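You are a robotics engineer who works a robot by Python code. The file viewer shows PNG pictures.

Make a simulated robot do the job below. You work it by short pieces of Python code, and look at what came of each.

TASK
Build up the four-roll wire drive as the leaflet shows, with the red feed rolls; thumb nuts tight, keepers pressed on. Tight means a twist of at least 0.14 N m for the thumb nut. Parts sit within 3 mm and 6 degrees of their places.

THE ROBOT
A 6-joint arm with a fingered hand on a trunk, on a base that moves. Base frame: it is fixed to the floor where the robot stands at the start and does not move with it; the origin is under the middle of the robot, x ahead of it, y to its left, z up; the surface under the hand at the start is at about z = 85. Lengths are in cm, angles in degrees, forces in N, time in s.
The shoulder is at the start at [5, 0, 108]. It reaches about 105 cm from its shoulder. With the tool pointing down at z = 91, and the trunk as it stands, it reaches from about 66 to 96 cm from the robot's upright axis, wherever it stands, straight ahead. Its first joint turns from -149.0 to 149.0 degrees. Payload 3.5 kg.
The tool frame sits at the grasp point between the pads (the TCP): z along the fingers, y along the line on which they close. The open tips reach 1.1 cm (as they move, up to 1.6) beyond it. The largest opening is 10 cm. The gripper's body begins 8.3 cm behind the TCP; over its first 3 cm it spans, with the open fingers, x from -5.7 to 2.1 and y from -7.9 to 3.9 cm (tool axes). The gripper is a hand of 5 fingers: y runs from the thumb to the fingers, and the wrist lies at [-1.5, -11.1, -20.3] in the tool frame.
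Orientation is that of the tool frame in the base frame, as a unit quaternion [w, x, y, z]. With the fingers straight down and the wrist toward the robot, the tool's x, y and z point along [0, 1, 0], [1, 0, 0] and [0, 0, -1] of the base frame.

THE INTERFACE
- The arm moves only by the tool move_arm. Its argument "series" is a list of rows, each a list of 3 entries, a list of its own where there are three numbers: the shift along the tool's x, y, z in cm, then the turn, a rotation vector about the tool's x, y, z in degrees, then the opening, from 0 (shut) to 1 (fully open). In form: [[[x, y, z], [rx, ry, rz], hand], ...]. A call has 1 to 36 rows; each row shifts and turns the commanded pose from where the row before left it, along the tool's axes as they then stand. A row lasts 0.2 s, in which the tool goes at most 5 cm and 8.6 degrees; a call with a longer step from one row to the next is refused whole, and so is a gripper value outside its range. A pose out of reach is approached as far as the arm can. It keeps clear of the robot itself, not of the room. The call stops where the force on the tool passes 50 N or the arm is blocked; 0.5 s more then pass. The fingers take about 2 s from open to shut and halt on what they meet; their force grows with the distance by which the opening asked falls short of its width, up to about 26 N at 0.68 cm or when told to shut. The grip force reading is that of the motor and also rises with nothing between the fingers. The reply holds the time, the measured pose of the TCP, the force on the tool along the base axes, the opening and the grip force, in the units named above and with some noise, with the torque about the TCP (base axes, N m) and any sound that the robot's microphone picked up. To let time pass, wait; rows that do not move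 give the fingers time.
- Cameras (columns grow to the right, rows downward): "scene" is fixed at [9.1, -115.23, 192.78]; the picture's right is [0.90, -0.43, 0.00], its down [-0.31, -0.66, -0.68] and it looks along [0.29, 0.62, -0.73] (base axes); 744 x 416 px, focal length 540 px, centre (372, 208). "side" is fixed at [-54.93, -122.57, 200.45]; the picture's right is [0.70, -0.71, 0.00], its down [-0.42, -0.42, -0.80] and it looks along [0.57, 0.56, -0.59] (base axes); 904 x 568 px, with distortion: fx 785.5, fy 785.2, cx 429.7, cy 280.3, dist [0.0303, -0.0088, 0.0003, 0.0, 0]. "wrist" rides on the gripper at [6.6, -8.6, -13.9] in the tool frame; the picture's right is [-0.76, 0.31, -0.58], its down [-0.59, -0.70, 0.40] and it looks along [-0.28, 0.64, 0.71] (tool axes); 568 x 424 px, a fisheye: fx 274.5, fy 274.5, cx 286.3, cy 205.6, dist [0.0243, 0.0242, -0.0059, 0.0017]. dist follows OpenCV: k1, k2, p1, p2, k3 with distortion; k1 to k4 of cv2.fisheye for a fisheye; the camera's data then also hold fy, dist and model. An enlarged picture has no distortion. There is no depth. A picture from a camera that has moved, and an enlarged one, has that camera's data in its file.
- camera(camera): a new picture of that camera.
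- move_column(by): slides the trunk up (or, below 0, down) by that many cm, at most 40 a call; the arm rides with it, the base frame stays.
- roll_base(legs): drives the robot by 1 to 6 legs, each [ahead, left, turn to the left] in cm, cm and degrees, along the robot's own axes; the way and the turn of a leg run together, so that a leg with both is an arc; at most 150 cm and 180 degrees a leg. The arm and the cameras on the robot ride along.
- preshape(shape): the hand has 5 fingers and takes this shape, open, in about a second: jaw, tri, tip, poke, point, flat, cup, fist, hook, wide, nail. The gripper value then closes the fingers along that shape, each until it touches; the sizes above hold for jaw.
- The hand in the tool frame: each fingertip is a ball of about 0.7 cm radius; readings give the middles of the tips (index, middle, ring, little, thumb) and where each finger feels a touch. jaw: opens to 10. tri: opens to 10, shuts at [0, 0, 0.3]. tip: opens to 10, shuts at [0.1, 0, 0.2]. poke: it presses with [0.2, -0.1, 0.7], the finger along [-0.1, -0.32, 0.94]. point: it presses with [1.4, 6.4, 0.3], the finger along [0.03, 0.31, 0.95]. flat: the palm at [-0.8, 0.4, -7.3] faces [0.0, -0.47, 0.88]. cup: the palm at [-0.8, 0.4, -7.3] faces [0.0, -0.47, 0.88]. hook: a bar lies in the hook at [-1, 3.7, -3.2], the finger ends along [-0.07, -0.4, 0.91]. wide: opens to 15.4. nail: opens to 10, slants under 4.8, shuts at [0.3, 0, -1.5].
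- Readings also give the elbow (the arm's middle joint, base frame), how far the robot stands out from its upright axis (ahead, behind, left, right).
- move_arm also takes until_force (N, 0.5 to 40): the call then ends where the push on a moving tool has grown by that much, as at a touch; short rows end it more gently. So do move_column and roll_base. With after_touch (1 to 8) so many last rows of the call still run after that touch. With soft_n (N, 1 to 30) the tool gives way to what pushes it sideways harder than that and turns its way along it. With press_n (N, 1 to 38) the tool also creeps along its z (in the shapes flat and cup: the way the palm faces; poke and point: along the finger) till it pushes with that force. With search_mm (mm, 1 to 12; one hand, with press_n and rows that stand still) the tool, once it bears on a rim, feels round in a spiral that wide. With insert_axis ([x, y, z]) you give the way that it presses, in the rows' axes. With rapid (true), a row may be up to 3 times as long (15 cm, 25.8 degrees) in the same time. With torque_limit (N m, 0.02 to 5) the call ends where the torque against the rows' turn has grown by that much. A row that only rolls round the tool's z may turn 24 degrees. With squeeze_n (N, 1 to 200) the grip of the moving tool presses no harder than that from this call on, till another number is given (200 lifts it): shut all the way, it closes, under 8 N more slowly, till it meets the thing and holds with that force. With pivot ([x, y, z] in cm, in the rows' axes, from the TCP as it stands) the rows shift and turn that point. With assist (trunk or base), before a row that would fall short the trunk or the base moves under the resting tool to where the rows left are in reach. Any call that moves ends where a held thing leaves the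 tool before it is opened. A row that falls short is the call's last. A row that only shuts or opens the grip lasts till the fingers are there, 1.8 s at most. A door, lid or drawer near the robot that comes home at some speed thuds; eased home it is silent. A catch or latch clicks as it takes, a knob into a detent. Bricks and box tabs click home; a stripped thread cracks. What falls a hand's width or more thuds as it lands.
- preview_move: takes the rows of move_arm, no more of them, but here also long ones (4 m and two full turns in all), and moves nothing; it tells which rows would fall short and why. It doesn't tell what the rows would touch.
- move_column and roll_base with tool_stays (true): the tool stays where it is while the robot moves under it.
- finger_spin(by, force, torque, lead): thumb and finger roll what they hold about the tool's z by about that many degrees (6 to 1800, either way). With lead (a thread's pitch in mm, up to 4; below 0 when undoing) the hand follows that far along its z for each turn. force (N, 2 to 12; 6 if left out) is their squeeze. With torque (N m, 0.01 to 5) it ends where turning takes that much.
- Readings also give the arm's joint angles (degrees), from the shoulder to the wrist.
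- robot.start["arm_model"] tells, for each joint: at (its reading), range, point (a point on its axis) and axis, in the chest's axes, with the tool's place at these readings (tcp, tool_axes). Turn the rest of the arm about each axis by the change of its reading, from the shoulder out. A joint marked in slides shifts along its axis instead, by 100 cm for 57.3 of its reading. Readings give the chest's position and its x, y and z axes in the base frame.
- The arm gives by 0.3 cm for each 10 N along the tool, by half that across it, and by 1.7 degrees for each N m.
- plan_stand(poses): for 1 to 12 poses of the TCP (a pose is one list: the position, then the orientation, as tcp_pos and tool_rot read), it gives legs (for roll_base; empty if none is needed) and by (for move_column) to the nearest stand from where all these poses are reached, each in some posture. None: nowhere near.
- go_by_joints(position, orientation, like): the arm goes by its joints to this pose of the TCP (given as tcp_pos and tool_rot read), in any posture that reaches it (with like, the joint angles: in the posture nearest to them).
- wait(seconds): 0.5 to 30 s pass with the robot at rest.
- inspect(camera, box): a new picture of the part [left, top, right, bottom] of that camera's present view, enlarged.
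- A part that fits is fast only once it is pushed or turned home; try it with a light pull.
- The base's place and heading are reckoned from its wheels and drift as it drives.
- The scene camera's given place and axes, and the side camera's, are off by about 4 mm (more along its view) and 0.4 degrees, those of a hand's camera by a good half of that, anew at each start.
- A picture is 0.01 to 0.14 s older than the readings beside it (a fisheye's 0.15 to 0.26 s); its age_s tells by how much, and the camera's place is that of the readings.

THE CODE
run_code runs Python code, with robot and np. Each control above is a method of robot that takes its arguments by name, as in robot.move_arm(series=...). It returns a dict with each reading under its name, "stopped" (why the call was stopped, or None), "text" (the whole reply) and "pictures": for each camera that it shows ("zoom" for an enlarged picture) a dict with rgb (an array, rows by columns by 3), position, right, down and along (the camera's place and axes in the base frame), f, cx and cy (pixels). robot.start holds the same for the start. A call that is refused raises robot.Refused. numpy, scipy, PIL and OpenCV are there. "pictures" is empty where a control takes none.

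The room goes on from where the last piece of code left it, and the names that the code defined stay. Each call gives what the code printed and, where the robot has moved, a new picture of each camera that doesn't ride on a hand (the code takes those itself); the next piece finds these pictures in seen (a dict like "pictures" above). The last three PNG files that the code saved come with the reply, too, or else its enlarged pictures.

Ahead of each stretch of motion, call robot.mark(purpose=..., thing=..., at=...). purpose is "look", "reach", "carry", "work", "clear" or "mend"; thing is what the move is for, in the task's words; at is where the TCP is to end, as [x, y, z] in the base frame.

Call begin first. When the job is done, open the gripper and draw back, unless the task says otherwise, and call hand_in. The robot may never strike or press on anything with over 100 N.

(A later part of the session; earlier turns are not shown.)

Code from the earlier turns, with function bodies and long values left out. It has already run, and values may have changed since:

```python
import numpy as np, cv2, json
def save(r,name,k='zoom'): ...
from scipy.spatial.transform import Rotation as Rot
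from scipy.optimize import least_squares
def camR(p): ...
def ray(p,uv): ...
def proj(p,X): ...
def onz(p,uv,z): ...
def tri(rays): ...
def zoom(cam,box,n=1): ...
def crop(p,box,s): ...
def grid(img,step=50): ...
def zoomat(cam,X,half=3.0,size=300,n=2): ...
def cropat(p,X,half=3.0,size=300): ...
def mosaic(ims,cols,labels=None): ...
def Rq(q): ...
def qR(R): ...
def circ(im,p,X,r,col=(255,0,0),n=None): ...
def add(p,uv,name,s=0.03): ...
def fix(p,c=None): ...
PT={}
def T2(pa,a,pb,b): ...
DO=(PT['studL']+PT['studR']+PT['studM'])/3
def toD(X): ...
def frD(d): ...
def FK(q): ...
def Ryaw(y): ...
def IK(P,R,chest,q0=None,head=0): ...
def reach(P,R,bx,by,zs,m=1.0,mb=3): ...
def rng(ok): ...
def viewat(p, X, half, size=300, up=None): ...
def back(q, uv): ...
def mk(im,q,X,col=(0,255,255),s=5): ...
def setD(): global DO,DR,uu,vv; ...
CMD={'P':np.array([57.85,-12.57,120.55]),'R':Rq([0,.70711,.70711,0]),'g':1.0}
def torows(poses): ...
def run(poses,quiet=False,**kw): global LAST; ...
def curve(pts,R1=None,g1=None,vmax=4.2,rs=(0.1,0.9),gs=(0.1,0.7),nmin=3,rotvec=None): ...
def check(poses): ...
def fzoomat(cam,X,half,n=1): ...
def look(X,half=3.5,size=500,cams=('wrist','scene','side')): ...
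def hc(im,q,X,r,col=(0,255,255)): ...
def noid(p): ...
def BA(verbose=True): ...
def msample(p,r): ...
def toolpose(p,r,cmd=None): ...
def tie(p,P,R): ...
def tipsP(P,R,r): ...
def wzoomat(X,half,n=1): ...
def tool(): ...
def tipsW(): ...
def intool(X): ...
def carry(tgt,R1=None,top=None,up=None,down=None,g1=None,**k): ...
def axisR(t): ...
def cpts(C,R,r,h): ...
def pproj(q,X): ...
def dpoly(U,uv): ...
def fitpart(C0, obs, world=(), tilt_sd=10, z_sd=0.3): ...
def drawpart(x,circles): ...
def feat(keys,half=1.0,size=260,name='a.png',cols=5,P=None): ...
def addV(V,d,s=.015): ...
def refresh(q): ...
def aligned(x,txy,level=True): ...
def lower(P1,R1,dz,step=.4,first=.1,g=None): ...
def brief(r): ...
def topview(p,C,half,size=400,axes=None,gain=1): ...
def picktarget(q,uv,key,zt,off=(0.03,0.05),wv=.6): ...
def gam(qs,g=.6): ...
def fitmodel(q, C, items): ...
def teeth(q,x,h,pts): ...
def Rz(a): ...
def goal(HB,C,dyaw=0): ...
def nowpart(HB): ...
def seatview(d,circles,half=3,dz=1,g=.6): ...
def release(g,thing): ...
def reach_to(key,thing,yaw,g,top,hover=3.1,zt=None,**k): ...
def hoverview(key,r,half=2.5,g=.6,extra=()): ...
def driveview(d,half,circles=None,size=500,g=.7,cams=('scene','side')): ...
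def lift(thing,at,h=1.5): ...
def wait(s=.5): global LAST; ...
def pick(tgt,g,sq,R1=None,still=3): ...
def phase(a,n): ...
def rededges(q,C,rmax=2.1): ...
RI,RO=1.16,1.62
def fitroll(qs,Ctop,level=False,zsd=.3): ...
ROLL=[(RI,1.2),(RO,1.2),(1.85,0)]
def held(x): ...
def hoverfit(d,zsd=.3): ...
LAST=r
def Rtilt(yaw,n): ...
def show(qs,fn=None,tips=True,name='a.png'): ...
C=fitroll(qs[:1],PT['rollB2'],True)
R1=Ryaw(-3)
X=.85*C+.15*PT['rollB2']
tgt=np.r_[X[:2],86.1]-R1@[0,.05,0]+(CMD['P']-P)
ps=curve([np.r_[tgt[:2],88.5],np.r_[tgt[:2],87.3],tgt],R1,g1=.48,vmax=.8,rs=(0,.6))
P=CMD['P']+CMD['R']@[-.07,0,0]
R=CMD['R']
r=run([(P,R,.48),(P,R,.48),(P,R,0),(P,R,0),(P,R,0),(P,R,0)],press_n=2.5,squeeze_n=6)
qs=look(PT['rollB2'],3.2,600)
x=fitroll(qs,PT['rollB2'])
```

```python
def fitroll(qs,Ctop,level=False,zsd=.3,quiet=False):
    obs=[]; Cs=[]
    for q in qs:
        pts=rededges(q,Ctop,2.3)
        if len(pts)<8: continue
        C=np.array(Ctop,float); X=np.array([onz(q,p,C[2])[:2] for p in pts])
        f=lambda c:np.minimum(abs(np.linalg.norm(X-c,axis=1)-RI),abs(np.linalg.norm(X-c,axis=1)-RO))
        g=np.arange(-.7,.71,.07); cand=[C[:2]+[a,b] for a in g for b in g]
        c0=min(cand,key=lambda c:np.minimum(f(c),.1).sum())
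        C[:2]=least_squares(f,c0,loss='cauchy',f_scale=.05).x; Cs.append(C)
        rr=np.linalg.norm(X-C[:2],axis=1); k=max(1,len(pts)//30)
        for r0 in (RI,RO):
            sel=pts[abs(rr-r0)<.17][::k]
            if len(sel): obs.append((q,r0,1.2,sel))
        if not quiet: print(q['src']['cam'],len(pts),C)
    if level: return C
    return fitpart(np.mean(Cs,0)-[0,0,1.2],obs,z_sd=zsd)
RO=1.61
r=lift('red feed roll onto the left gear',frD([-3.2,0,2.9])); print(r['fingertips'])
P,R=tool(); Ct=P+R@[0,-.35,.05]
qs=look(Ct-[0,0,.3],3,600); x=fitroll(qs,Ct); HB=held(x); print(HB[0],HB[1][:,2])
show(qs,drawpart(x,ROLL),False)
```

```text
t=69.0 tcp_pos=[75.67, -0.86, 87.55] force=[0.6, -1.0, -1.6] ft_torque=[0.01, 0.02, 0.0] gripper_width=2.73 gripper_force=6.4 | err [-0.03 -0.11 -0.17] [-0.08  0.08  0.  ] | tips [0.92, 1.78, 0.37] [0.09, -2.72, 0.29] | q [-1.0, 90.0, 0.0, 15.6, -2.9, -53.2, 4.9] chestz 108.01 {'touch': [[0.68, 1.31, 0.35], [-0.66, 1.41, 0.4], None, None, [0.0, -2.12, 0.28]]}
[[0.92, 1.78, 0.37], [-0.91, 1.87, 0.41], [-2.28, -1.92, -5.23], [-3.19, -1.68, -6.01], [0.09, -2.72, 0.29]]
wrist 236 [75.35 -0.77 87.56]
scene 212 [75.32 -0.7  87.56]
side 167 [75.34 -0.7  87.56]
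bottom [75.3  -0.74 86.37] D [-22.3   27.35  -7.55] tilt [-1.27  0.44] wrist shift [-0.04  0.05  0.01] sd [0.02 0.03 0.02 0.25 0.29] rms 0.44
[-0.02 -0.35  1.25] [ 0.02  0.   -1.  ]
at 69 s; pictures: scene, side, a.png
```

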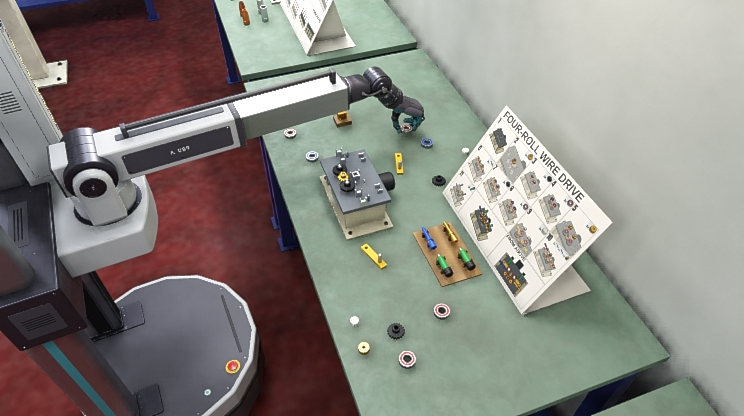

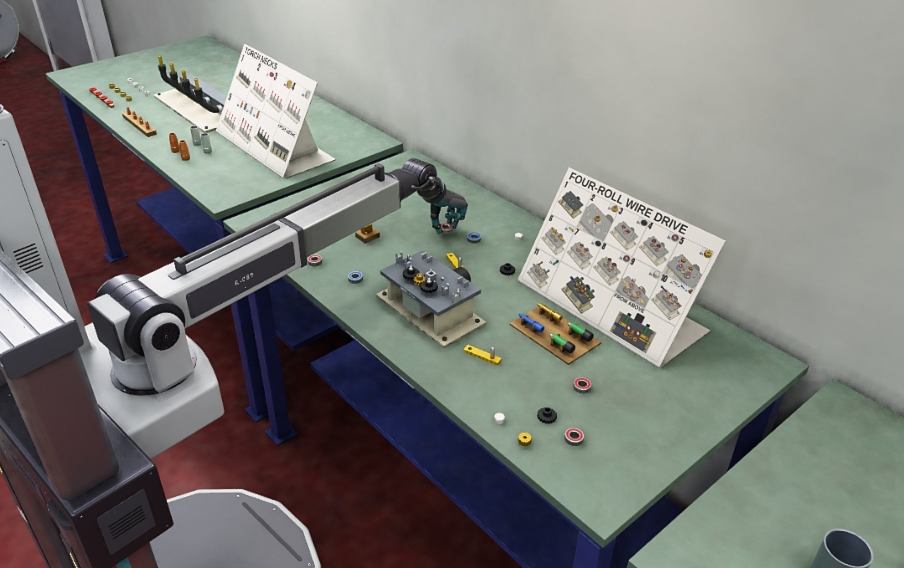

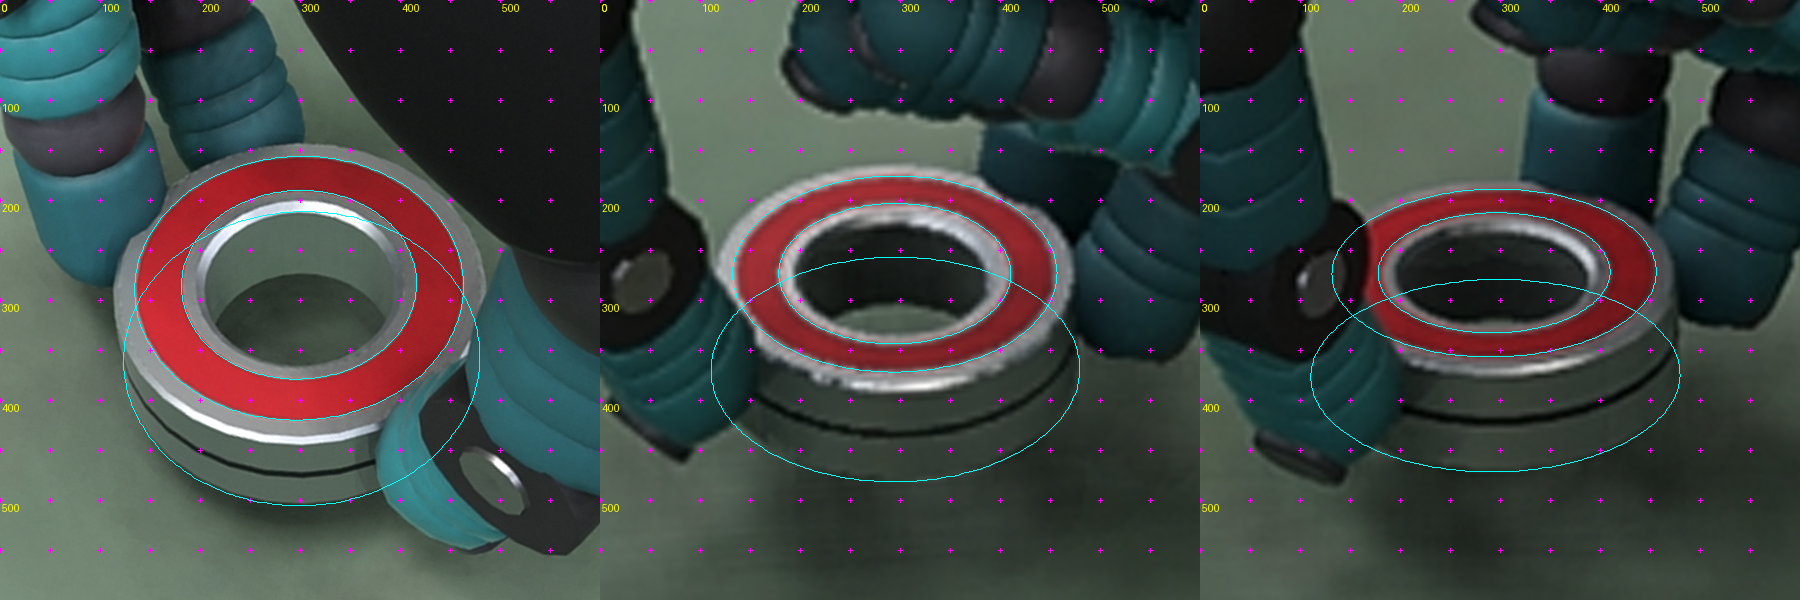

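```python
HB=(HB[0],np.array(tool()[1]).T@axisR([-.4,0]))
CMD['P']=(CMD['P']+tool()[0])/2
P1,R1=goal(HB,PT['studL']+[0,0,.35],-7)
ps=carry(P1,R1,top=104.5,vmax=3.4); assert check(ps)
r=run(ps); print(r['fingertips'])
if not r['stopped']: x,qs=hoverfit([-3.2,0,3]); print(held(x)[0])
```

```text
t=73.1 tcp_pos=[46.61, -17.26, 99.09] force=[0.0, 0.7, -1.8] ft_torque=[0.0, 0.04, -0.01] gripper_width=2.61 gripper_force=5.8 | err [-0.03  0.   -0.03] [0.26 0.15 0.02] | tips [1.07, 1.79, 0.41] [0.09, -2.72, 0.29] | q [16.9, 103.2, 0.0, 0.9, 5.2, -66.8, -7.4] chestz 107.98 {'touch': [[0.77, 1.28, 0.35], [-0.76, 1.31, 0.41], None, None, [0.0, -2.16, 0.24]]}
[[1.07, 1.79, 0.41], [-0.91, 1.87, 0.41], [-2.32, -1.95, -5.4], [-3.16, -1.68, -6.17], [0.09, -2.72, 0.29]]
wrist 223 [ 46.31 -17.17  99.  ]
scene 173 [ 46.26 -17.14  99.  ]
side 181 [ 46.25 -17.16  99.  ]
bottom [ 46.26 -17.12  97.77] D [-3.28 -0.04  3.85] tilt [-0.02  0.67] wrist shift [-0.07  0.08  0.04] sd [0.02 0.03 0.02 0.27 0.33] rms 0.57
predicted [-3.2  -0.03  3.88]
[-0.01 -0.28  1.31]
at 73 s; pictures: scene, side, a.png
```

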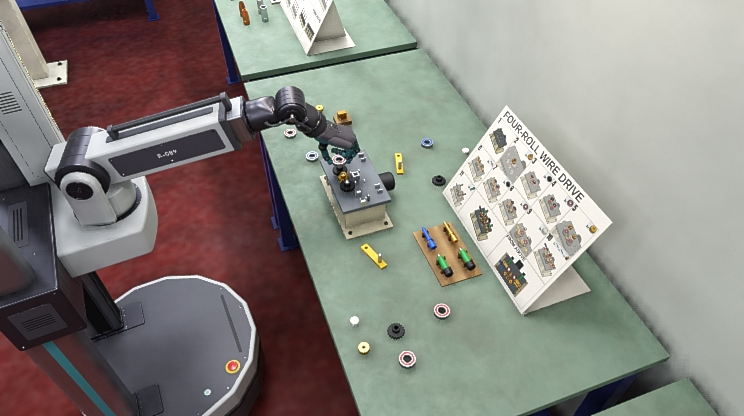

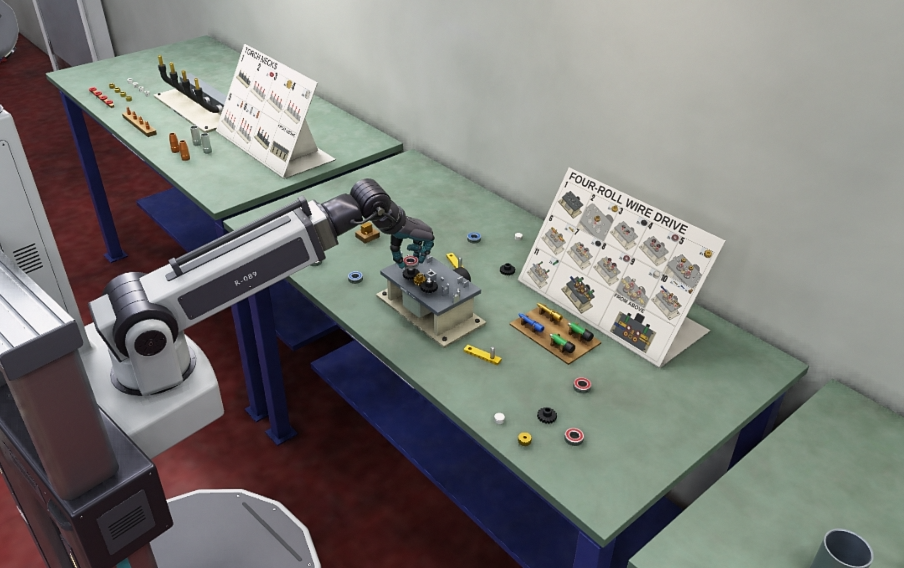

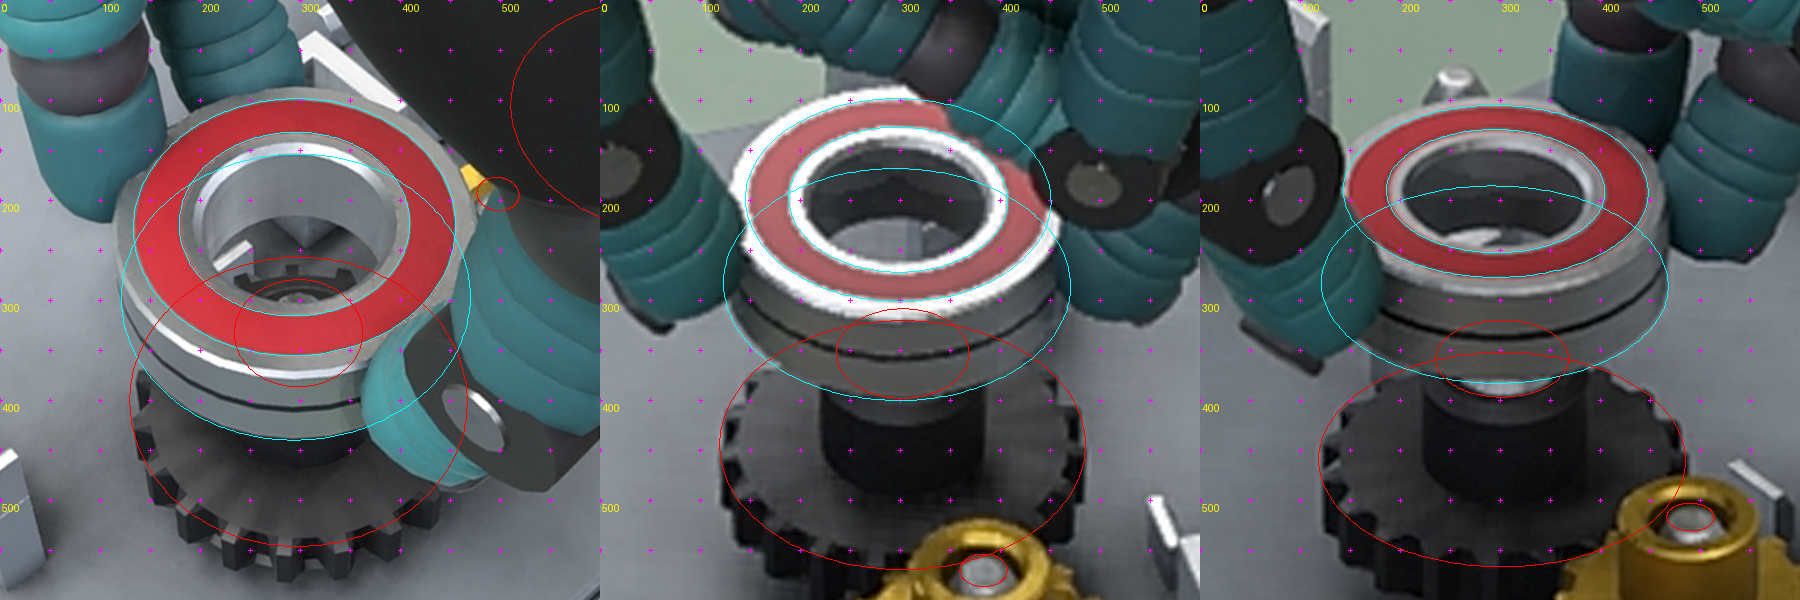

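```python
HB=held(x)
P1,R1=aligned(x,PT['studL'],False)
r=run(lower(P1,R1,x[2]-(DO[2]+1.6)+.1,.35),until_force=3.5)
x0=nowpart(HB); qs=look(x0[:3]+[0,0,.8],3.2,600); x=fitroll(qs,x0[:3]+[0,0,1.2]); show(gam(qs,.8),drawpart(x,ROLL),False)
```

```text
t=75.2 tcp_pos=[46.6, -17.4, 96.94] force=[0.3, 0.8, 2.1] ft_torque=[-0.01, -0.02, 0.01] gripper_width=2.61 gripper_force=5.6 | err [-0.07 -0.05  0.18] [0.18 0.08 0.02] | tips [1.07, 1.79, 0.41] [0.09, -2.72, 0.29] | q [17.1, 100.6, 0.0, 0.7, 5.4, -64.1, -7.8] chestz 107.99 {'touch': [[0.81, 1.35, 0.38], [-0.67, 1.47, 0.39], None, None, [-0.03, -2.16, 0.32]]}
wrist 217 [ 46.35 -17.32  96.7 ]
scene 166 [ 46.34 -17.18  96.7 ]
side 181 [ 46.38 -17.21  96.7 ]
bottom [ 46.3  -17.27  95.57] D [-3.14  0.02  1.65] tilt [-0.24  0.58] wrist shift [-0.06  0.08  0.1 ] sd [0.02 0.03 0.02 0.29 0.34] rms 0.79
at 75 s; pictures: scene, side, a.png
```

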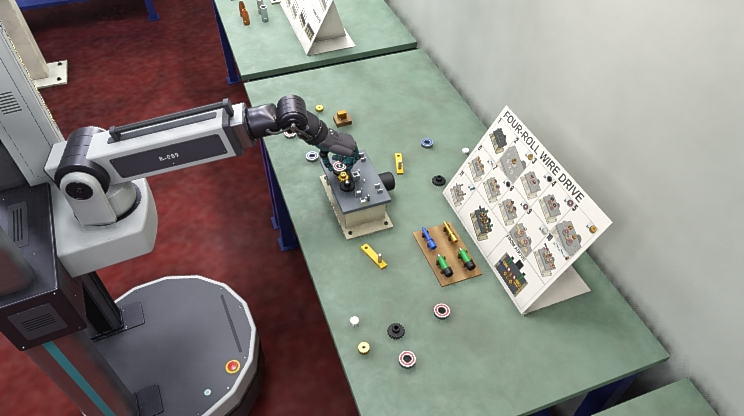

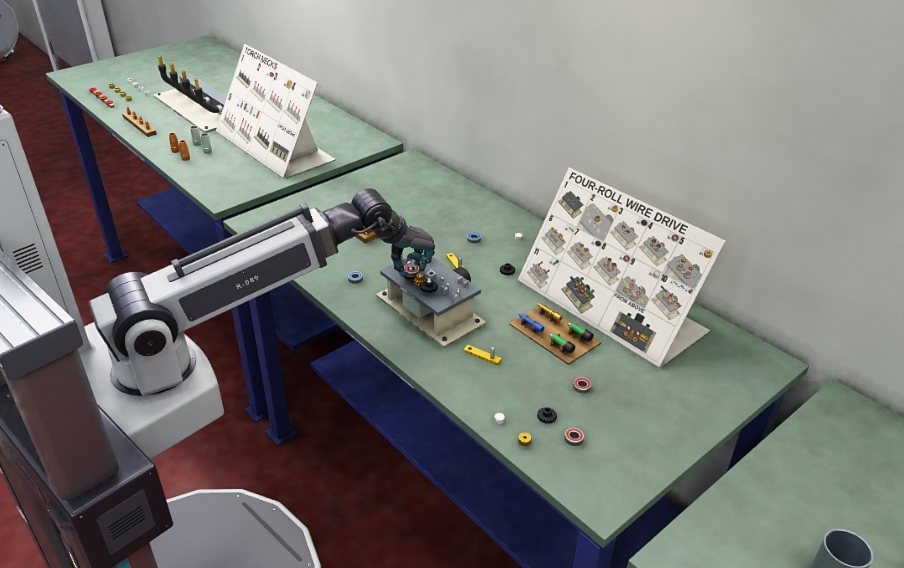

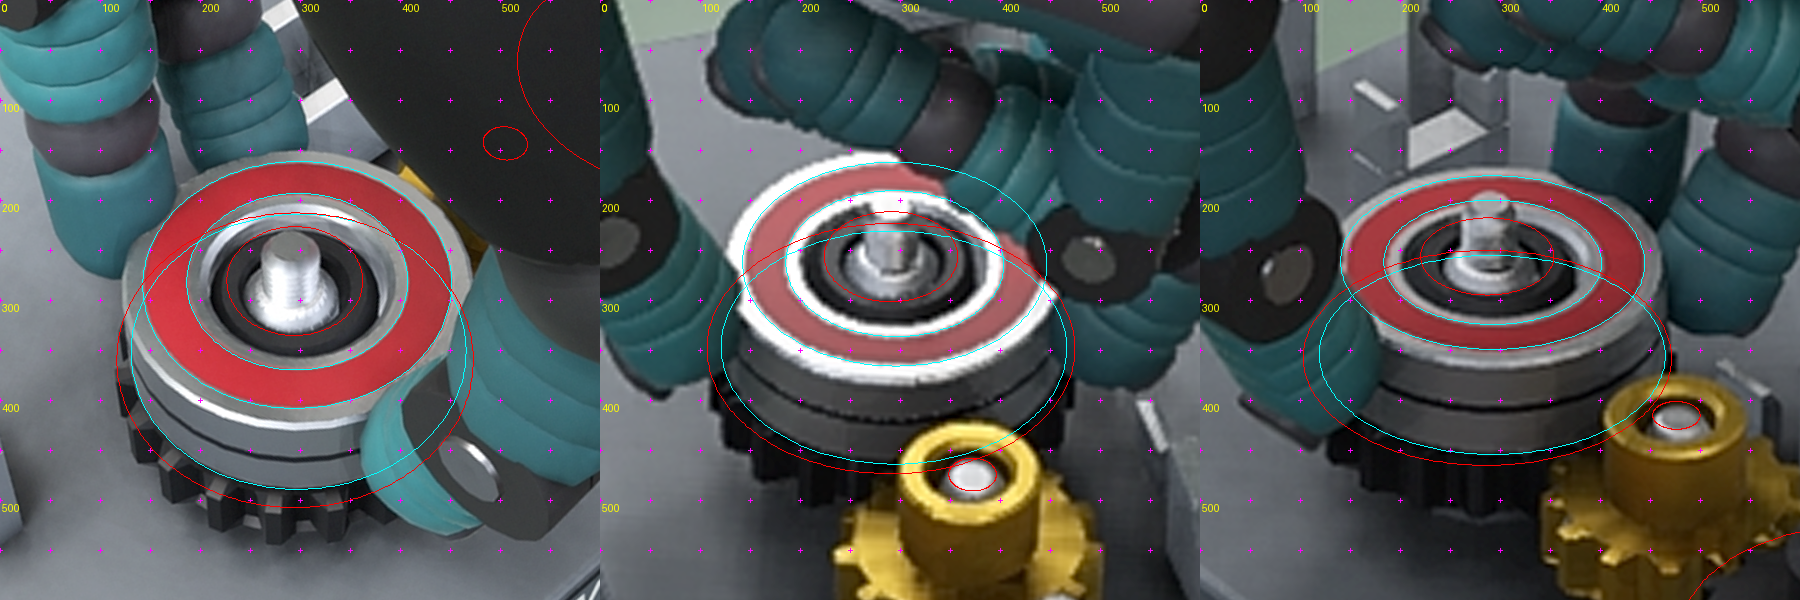

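```python
CMD['P']=tool()[0].copy()
release(.46,'red feed roll on the left gear')
reach_to('rollC','second red feed roll (step 4)',-42,.48,104.5,hover=3.3)
qg=hoverview('rollC',1.61,3,1,extra=driveview([0,0,1.5],5.5,[((-3.2,0,2.82),1.61),((3.2,0,2.9),.71)]))
C=fitroll([qg],PT['rollC'],True); print(C-PT['rollC'])
```

```text
t=77.5 tcp_pos=[46.68, -17.28, 96.53] force=[-0.4, 0.0, 0.2] ft_torque=[0.02, 0.02, -0.04] gripper_width=4.77 gripper_force=0.0 | err [ 0.07  0.12 -0.28] [0.18 0.08 0.02] | tips [0.91, 3.01, 0.36] [0.02, -3.14, 0.28] | q [17.0, 100.5, 0.0, 0.7, 5.3, -64.0, -7.7] chestz 107.98 {'mean force': [0.04, 0.02, 0.44]}
t=82.2 tcp_pos=[52.65, -61.69, 89.4] force=[0.5, -0.1, -0.6] ft_torque=[-0.02, -0.02, -0.04] gripper_width=4.86 gripper_force=0.0 | err [ 0.12 -0.04 -0.08] [0.1  0.05 0.01] | tips [0.96, 3.12, 0.29] [0.07, -3.16, 0.32] | q [43.9, 91.3, 0.0, 15.6, 1.3, -54.5, -2.3] chestz 107.97 {}
wrist 199 [ 52.54 -61.56  86.18]
[0.02 0.09 0.  ]
at 82 s; pictures: scene, side, a.png
```

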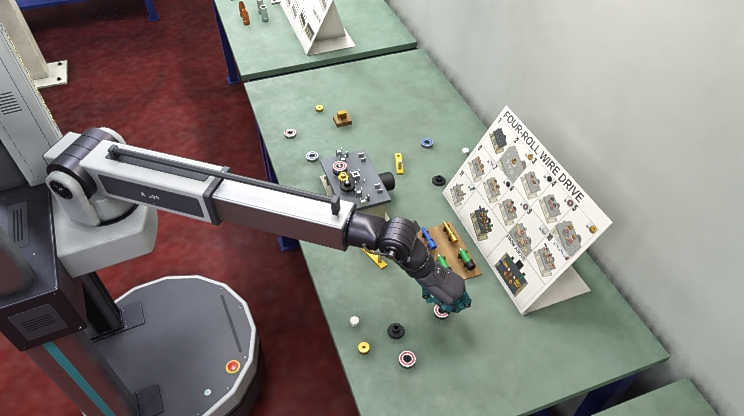

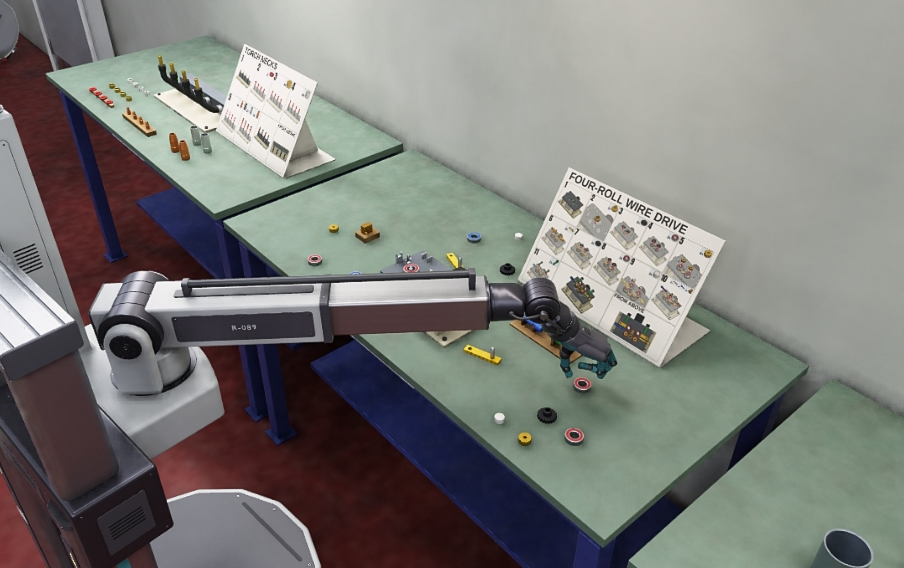

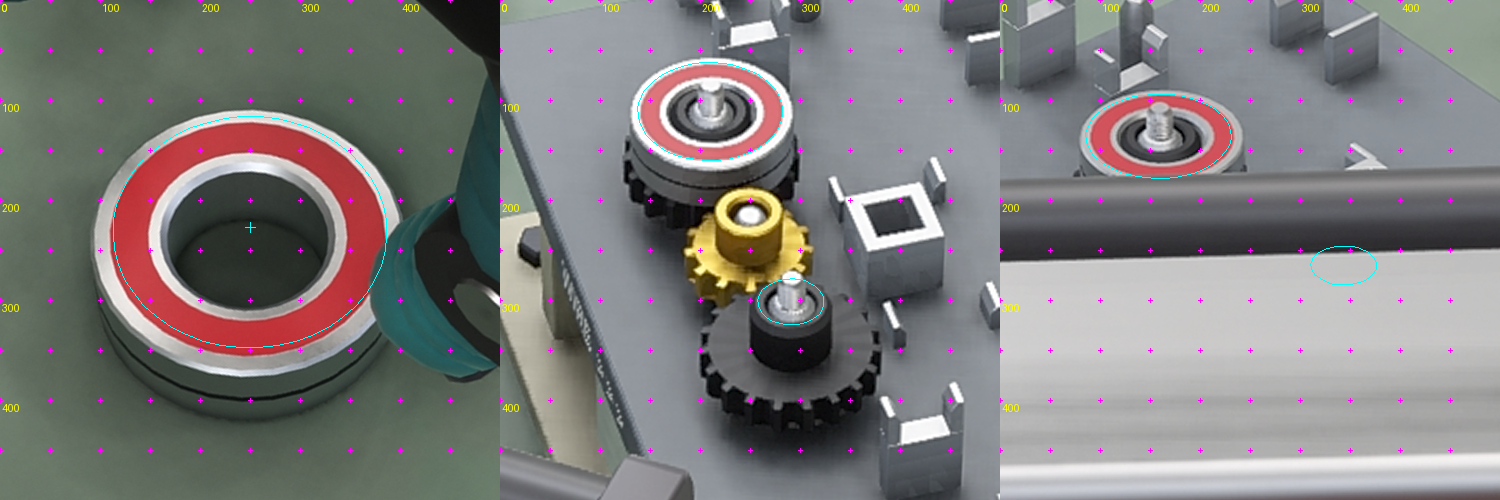

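```python
def pickroll(C,key,thing,at,g=.46,sq=6,yoff=.05):
    P,R=tool(); X=.85*C+.15*PT[key]
    tgt=np.r_[X[:2],86.12]-CMD['R']@[0,yoff,0]+(CMD['P']-P)
    ps=curve([np.r_[tgt[:2],88.3],np.r_[tgt[:2],87.2],tgt],g1=g,vmax=.9,gs=(0,.4))
    r=run(ps,until_force=3)
    assert r['tcp_pos'][2]<86.55, 'early touch'
    if r['stopped']: CMD['P']=np.r_[tgt[:2],r['tcp_pos'][2]]
    P=CMD['P'].copy(); R=CMD['R']
    r=run([(P,R,g),(P,R,0),(P,R,0),(P,R,0),(P,R,0)],press_n=2,squeeze_n=sq); CMD['P']=np.r_[P[:2],CMD['P'][2]]; print(r['fingertips'])
    t=r.get('touch'); assert t and t[0] and t[4] and (LAST['shape']!='tri' or t[1]), 'contacts'
    r=lift(thing,at); print(r['fingertips'])
    return r
def heldroll():
    P,R=tool(); t=np.array(LAST['fingertips']); Ct=P+R@[0,t[4,1]+2.35,.08]
    qs=look(Ct-[0,0,.3],3,600); x=fitroll(qs,Ct); x[3:5]-=[-.6,.5]; HB=held(x); print(HB[0],HB[1][:,2])
    show(qs,drawpart(x,ROLL),False); return HB
pickroll(C,'rollC','second red feed roll onto the right gear',frD([3.2,0,2.9]))
HB=heldroll()
```

```text
t=84.5 tcp_pos=[52.45, -61.53, 86.11] force=[0.5, -0.7, 0.4] ft_torque=[0.03, 0.03, 0.01] gripper_width=4.59 gripper_force=0.2 | err [ 0.03  0.02 -0.06] [0.06 0.15 0.01] | tips [0.99, 3.07, 0.36] [-0.01, -3.13, 0.24] | q [43.9, 88.9, 0.0, 15.5, 1.4, -52.1, -2.3] chestz 107.97 {'stopped': "stopped in row 5: the force on the tool changed by as much as was asked; the commanded pose now lies on the row's line, as far along as the tool got", 'touch': [None, None, None, None, [0.43, -3.26, 1.19]]}
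t=87.0 tcp_pos=[52.47, -61.58, 86.07] force=[0.3, 0.8, 0.9] ft_torque=[0.03, 0.01, 0.03] gripper_width=3.32 gripper_force=6.2 | err [ 0.05 -0.03 -0.04] [0.1  0.05 0.01] | tips [0.91, 2.19, 0.36] [0.0, -2.41, 0.21] | q [43.9, 88.9, 0.0, 15.5, 1.4, -52.0, -2.4] chestz 107.97 {'mean force': [-0.17, 0.4, 1.18], 'touch': [[0.64, 1.83, 0.36], [-0.77, 1.68, 0.24], None, None, [0.16, -1.92, 0.44]]}
[[0.91, 2.19, 0.36], [-0.93, 2.29, 0.33], [-2.31, -2.04, -5.29], [-3.21, -1.71, -6.07], [0.0, -2.41, 0.21]]
t=88.2 tcp_pos=[52.38, -61.41, 87.65] force=[-0.2, -0.2, -0.9] ft_torque=[0.0, -0.01, 0.0] gripper_width=3.31 gripper_force=5.6 | err [-0.04  0.14  0.08] [0.1  0.05 0.01] | tips [0.91, 2.19, 0.36] [0.0, -2.41, 0.21] | q [43.9, 89.9, 0.0, 15.5, 1.4, -53.0, -2.3] chestz 107.97 {'touch': [[0.62, 1.7, 0.3], [-0.64, 1.75, 0.26], None, None, [-0.06, -1.83, 0.25]]}
[[0.91, 2.19, 0.36], [-0.93, 2.29, 0.33], [-2.35, -1.89, -5.49], [-3.19, -1.65, -6.3], [0.0, -2.41, 0.21]]
wrist 236 [ 52.37 -61.74  87.46]
scene 27 [ 52.49 -61.6   87.46]
side 201 [ 52.54 -61.61  87.46]
bottom [ 52.44 -61.64  86.35] D [40.47 10.27 -7.57] tilt [0.62 0.71] wrist shift [0.09 0.05 0.04] sd [0.02 0.01 0.02 0.37 0.36] rms 0.32
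[-0.21  0.06  1.23] [-0.01  0.02 -1.  ]
at 88 s; pictures: scene, side, a.png
```

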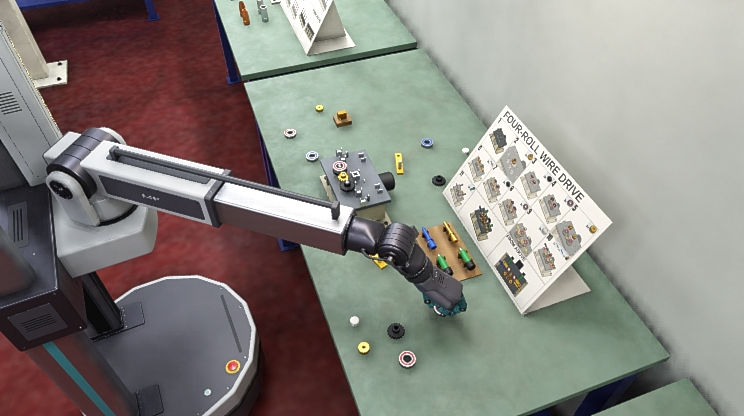

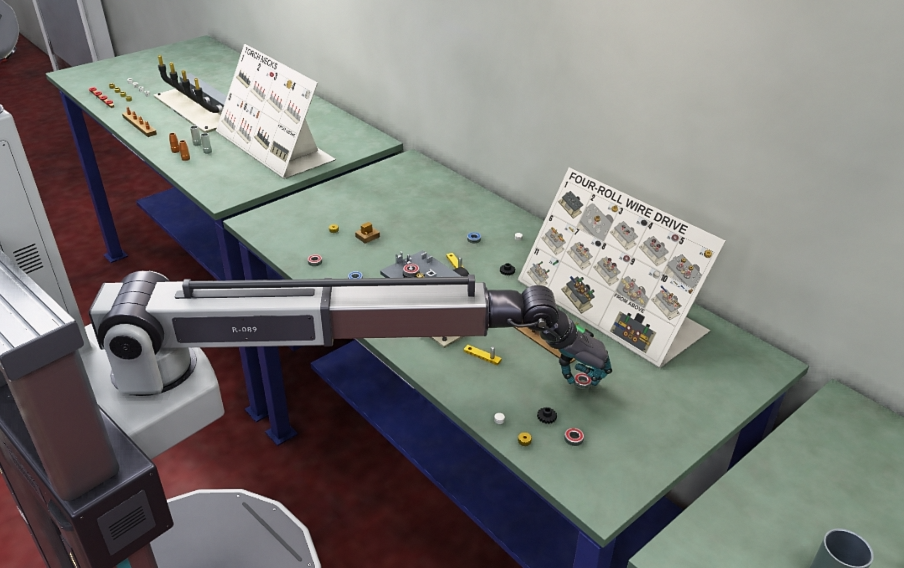

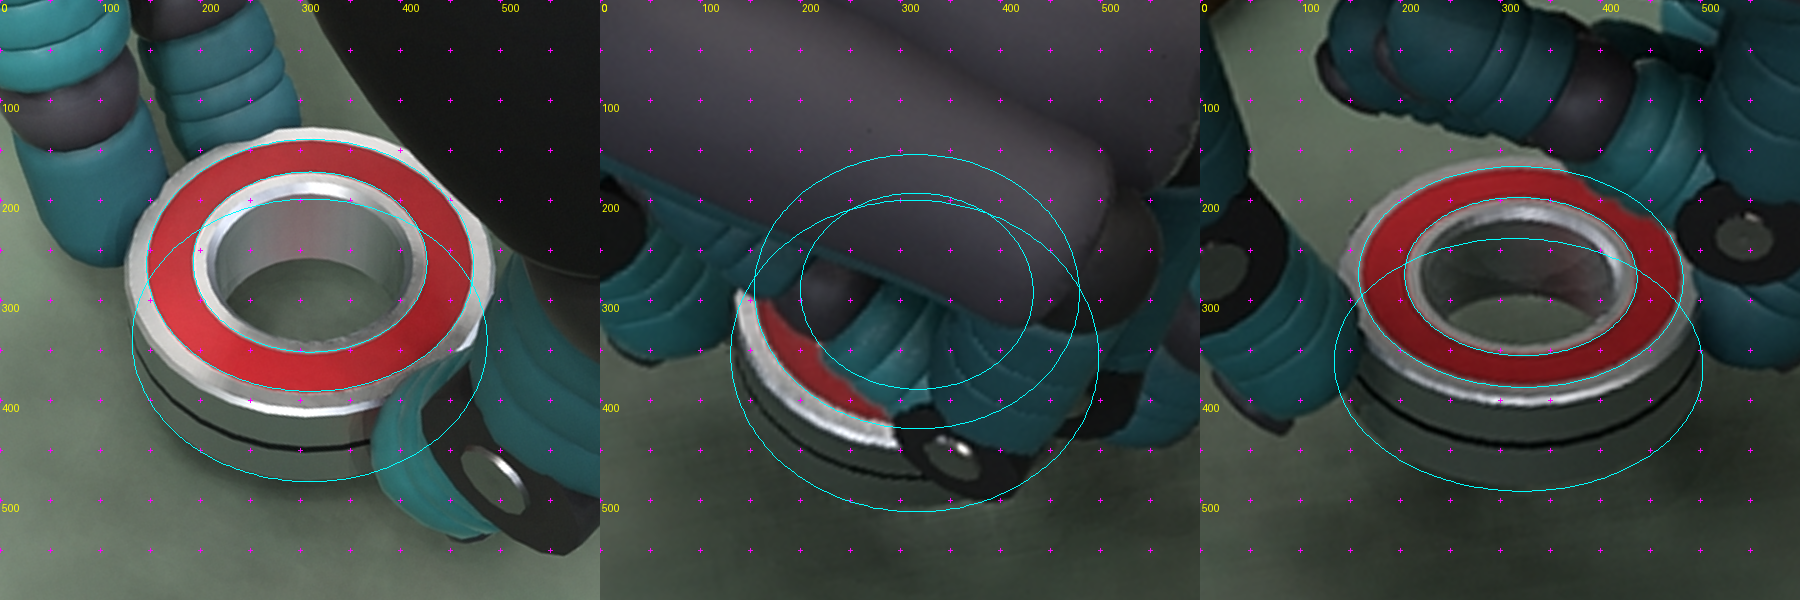

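```python
P1,R1=goal(HB,PT['studR']+[0,0,.35],+30)
ps=carry(P1,R1,top=105,vmax=3.6); assert check(ps); print(np.array([toD(p[0]) for p in ps])[-9:])
r=run(ps); print(r['fingertips'])
if not r['stopped']: x,qs=hoverfit([3.2,0,3]); print(held(x)[0])
```

```text
[[18.93  4.34 10.78]
 [15.47  3.39 10.75]
 [12.02  2.44 10.6 ]
 [ 8.57  1.49 10.26]
 [ 5.53  0.65  9.61]
 [ 3.51  0.1   8.29]
 [ 3.   -0.04  6.6 ]
 [ 2.97 -0.05  5.53]
 [ 2.97 -0.05  5.17]]
t=93.3 tcp_pos=[45.82, -23.05, 99.09] force=[-0.2, -0.2, -1.3] ft_torque=[-0.01, 0.01, -0.01] gripper_width=3.02 gripper_force=6.0 | err [0.16 0.29 0.  ] [-0.01  0.16  0.07] | tips [0.9, 2.13, 0.35] [-0.15, -2.44, 0.26] | q [22.8, 102.9, 0.0, 1.3, 6.7, -65.6, -11.9] chestz 107.92 {'touch': [[0.62, 1.71, 0.34], [-0.74, 1.71, 0.43], None, None, [-0.12, -1.82, 0.3]]}
[[0.9, 2.13, 0.35], [-0.98, 2.27, 0.27], [-2.35, -1.89, -5.49], [-3.19, -1.65, -6.3], [-0.15, -2.44, 0.26]]
wrist 232 [ 45.77 -23.29  99.06]
scene 158 [ 45.73 -23.39  99.06]
side 199 [ 45.71 -23.42  99.06]
bottom [ 45.79 -23.35  97.8 ] D [2.97 0.08 3.88] tilt [-0.61 -1.58] wrist shift [-0.05 -0.    0.03] sd [0.02 0.03 0.02 0.28 0.32] rms 0.68
predicted [2.94 0.12 3.94]
[-0.24  0.06  1.31]
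at 93 s; pictures: scene, side, a.png
```

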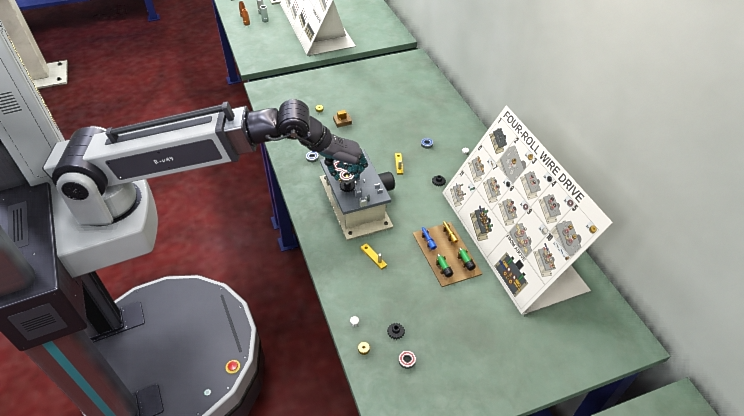

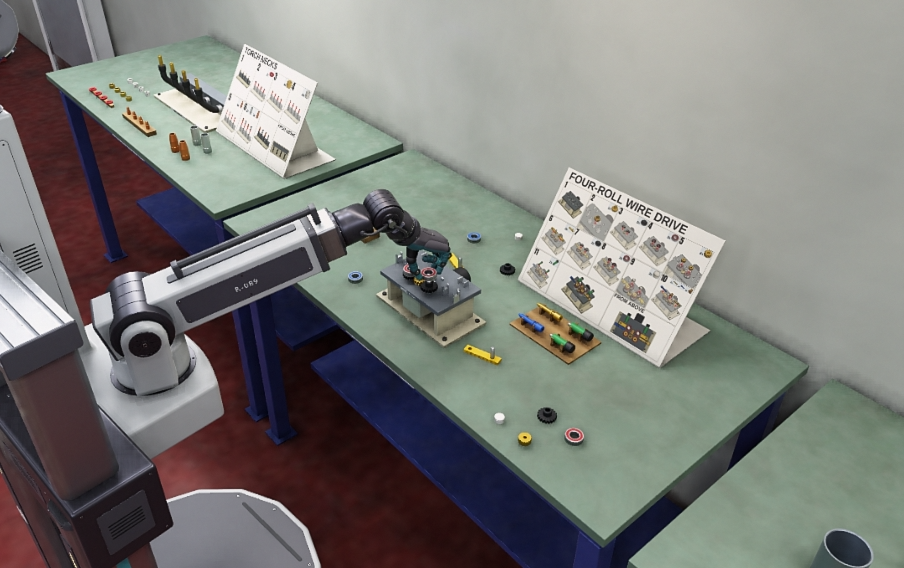

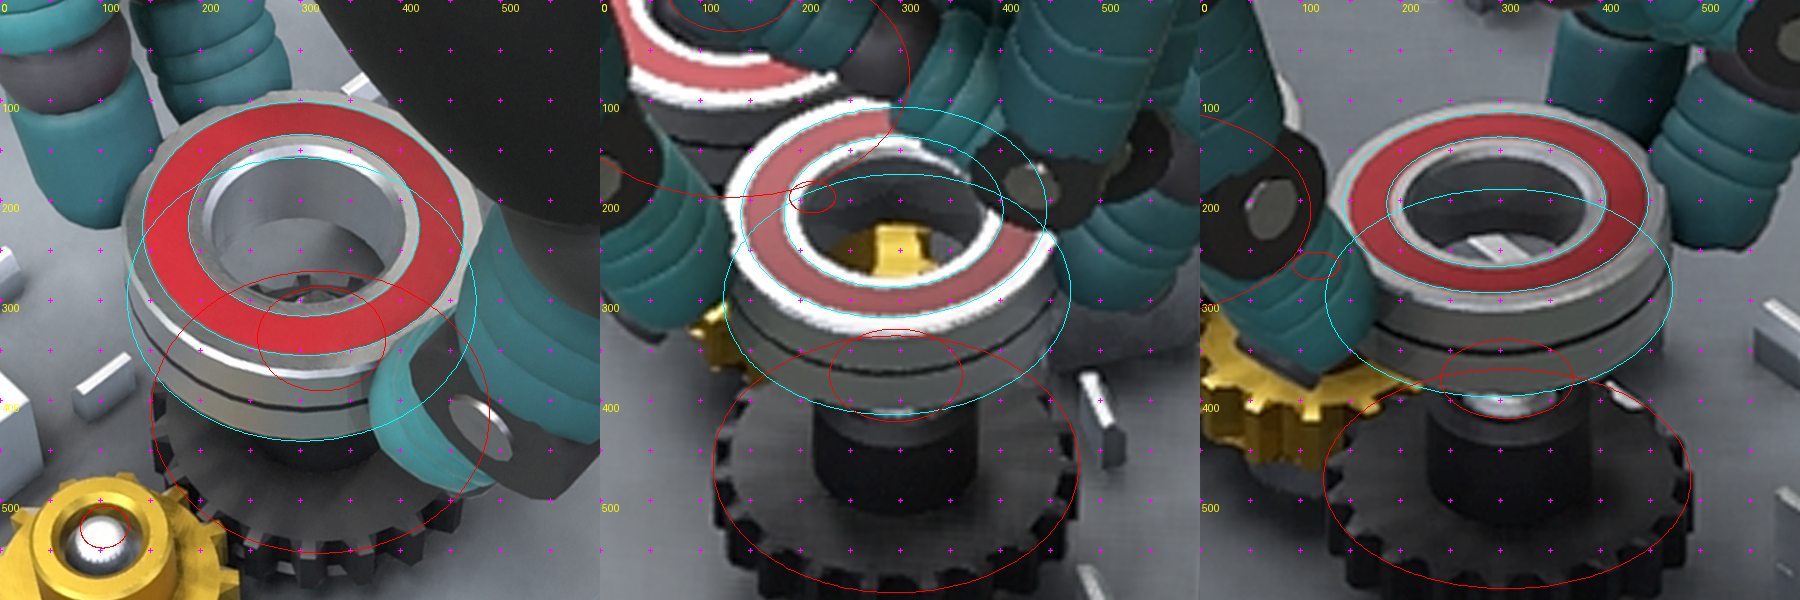

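```python
HB=held(x); x[3:5]-=[-.4,.5]
P1,R1=aligned(x,PT['studR'],True); P1[:2]+=.35*(tool()[0]-CMD['P'])[:2]
r=run(lower(P1,R1,x[2]-(DO[2]+1.6)+.1,.35),until_force=3.5)
x0=nowpart(HB); qs=look(x0[:3]+[0,0,.8],3.2,600); x=fitroll(qs,x0[:3]+[0,0,1.2]); show(gam(qs,.8),drawpart(x,ROLL),False)
```

```text
t=95.5 tcp_pos=[45.63, -23.32, 96.86] force=[-0.1, 0.4, 1.4] ft_torque=[-0.02, -0.04, 0.0] gripper_width=3.09 gripper_force=5.8 | err [-0.03  0.16  0.16] [-0.2  -0.13 -0.03] | tips [0.9, 2.18, 0.41] [0.02, -2.41, 0.28] | q [22.6, 100.6, 0.0, 1.4, 6.0, -65.2, -12.0] chestz 107.92 {'touch': [[0.6, 1.73, 0.36], [-0.68, 1.7, 0.46], None, None, [0.03, -1.83, 0.24]]}
wrist 223 [ 45.67 -23.57  96.69]
scene 152 [ 45.74 -23.34  96.69]
side 197 [ 45.78 -23.37  96.69]
bottom [ 45.69 -23.45  95.58] D [ 3.08 -0.02  1.66] tilt [-0.48  0.51] wrist shift [0.03 0.12 0.07] sd [0.02 0.03 0.02 0.29 0.33] rms 0.68
at 95 s; pictures: scene, side, a.png
```

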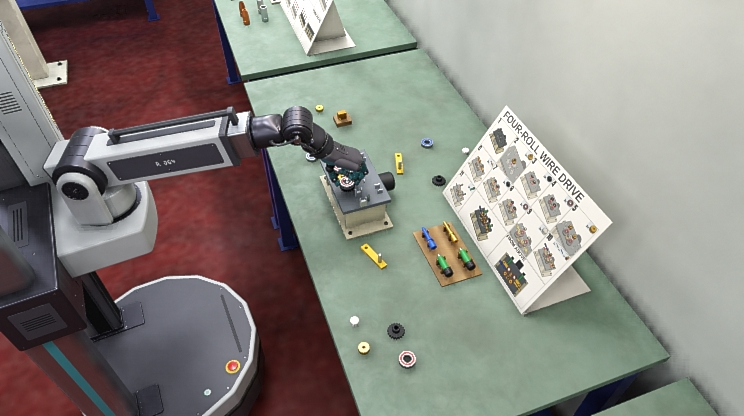

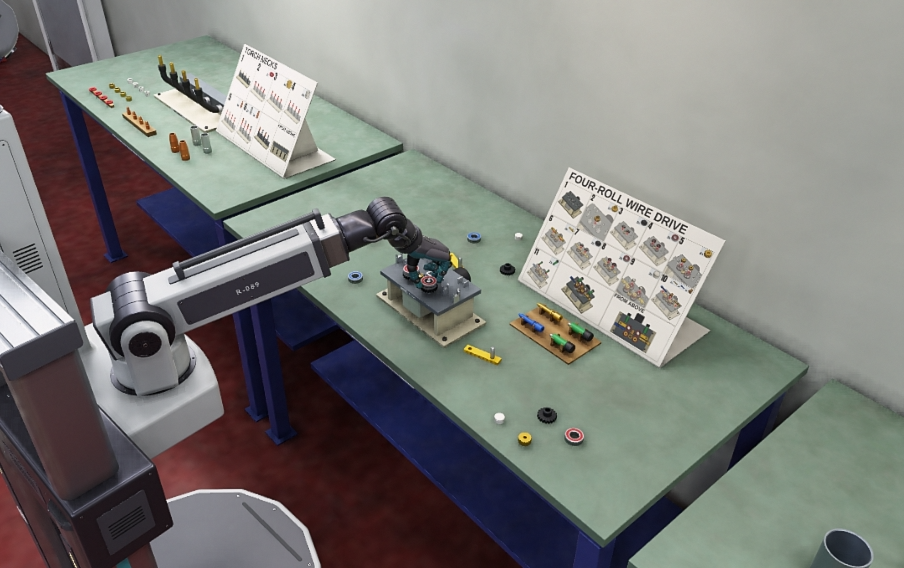

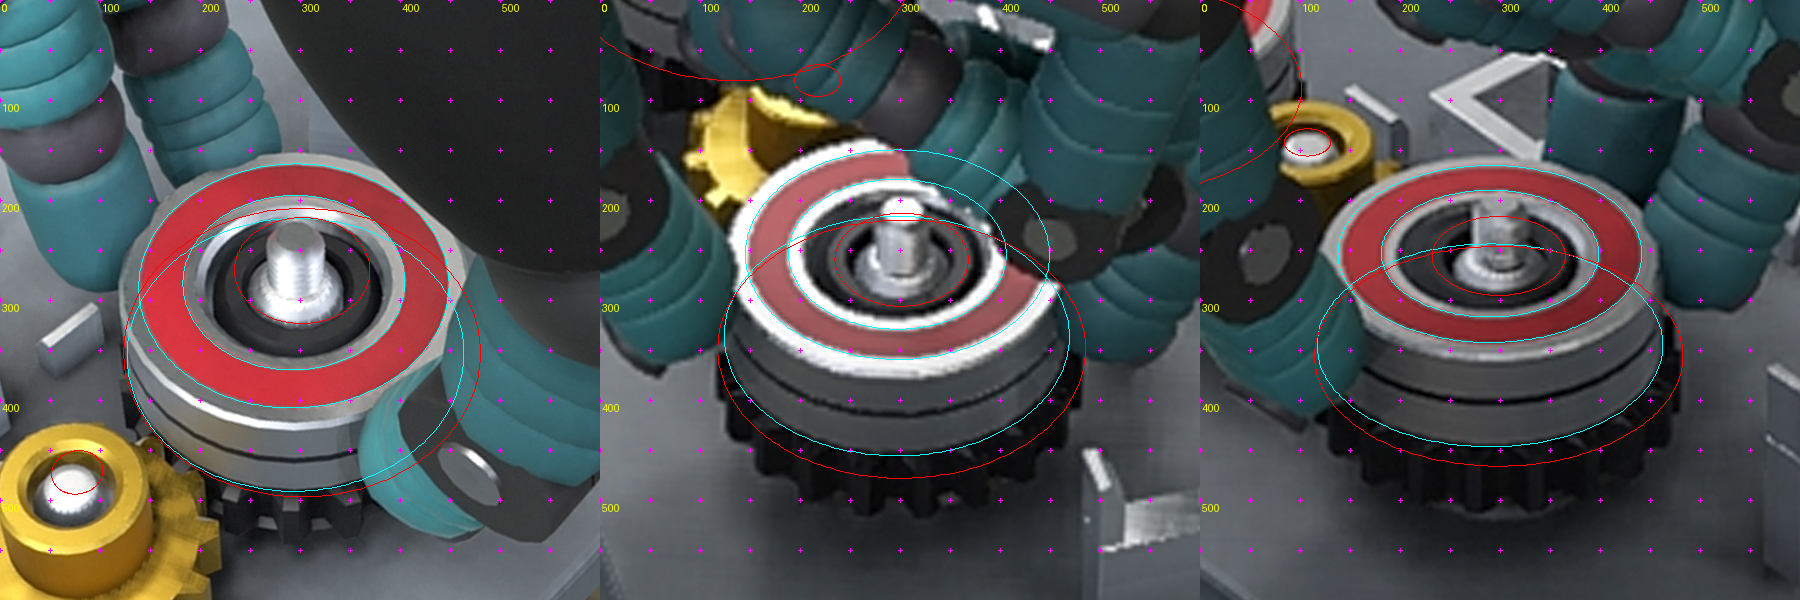

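```python
CMD['P']=tool()[0].copy()
release(.46,'red feed roll on the right gear')
reach_to('nutA','thumb nut (step 5)',8,.6,105,hover=6)
r=robot.preshape(shape='tip'); LAST=r; CMD['g']=1.0; brief(r)
qg=hoverview('nutA',1.3,2.2,1,extra=driveview([0,0,1.5],5.5,[((-3.2,0,2.82),1.61),((3.2,0,2.82),1.61)]))
```

```text
t=97.2 tcp_pos=[45.64, -23.3, 96.84] force=[-0.1, 0.1, -0.3] ft_torque=[0.02, -0.01, -0.02] gripper_width=4.66 gripper_force=0.1 | err [-0.02  0.06  0.04] [-0.2  -0.13 -0.03] | tips [0.87, 2.89, 0.35] [0.07, -3.13, 0.27] | q [22.6, 100.6, 0.0, 1.4, 6.0, -65.2, -12.0] chestz 107.92 {'mean force': [0.01, -0.16, 0.15]}
t=102.0 tcp_pos=[55.22, 22.08, 92.24] force=[-0.1, -0.6, -0.6] ft_torque=[0.01, -0.03, -0.02] gripper_width=6.11 gripper_force=0.1 | err [-0.07  0.01 -0.19] [-0.17  0.15 -0.13] | tips [0.86, 3.73, 0.48] [-0.06, -3.78, 0.2] | q [-21.7, 94.5, 0.0, 6.7, -9.6, -58.9, 16.0] chestz 107.96 {}
t=102.9 tcp_pos=[55.22, 22.09, 92.24] force=[-0.5, 0.5, 0.0] ft_torque=[0.03, -0.01, 0.01] gripper_width=9.88 gripper_force=0.0 | err [-0.07  0.02 -0.19] [-0.17  0.15 -0.13] | tips [-0.08, 5.57, -0.16] [-0.01, -5.7, 0.28] | q [-21.7, 94.5, 0.0, 6.7, -9.6, -58.9, 16.0] chestz 107.96 {}
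at 103 s; pictures: scene, side, a.png
```

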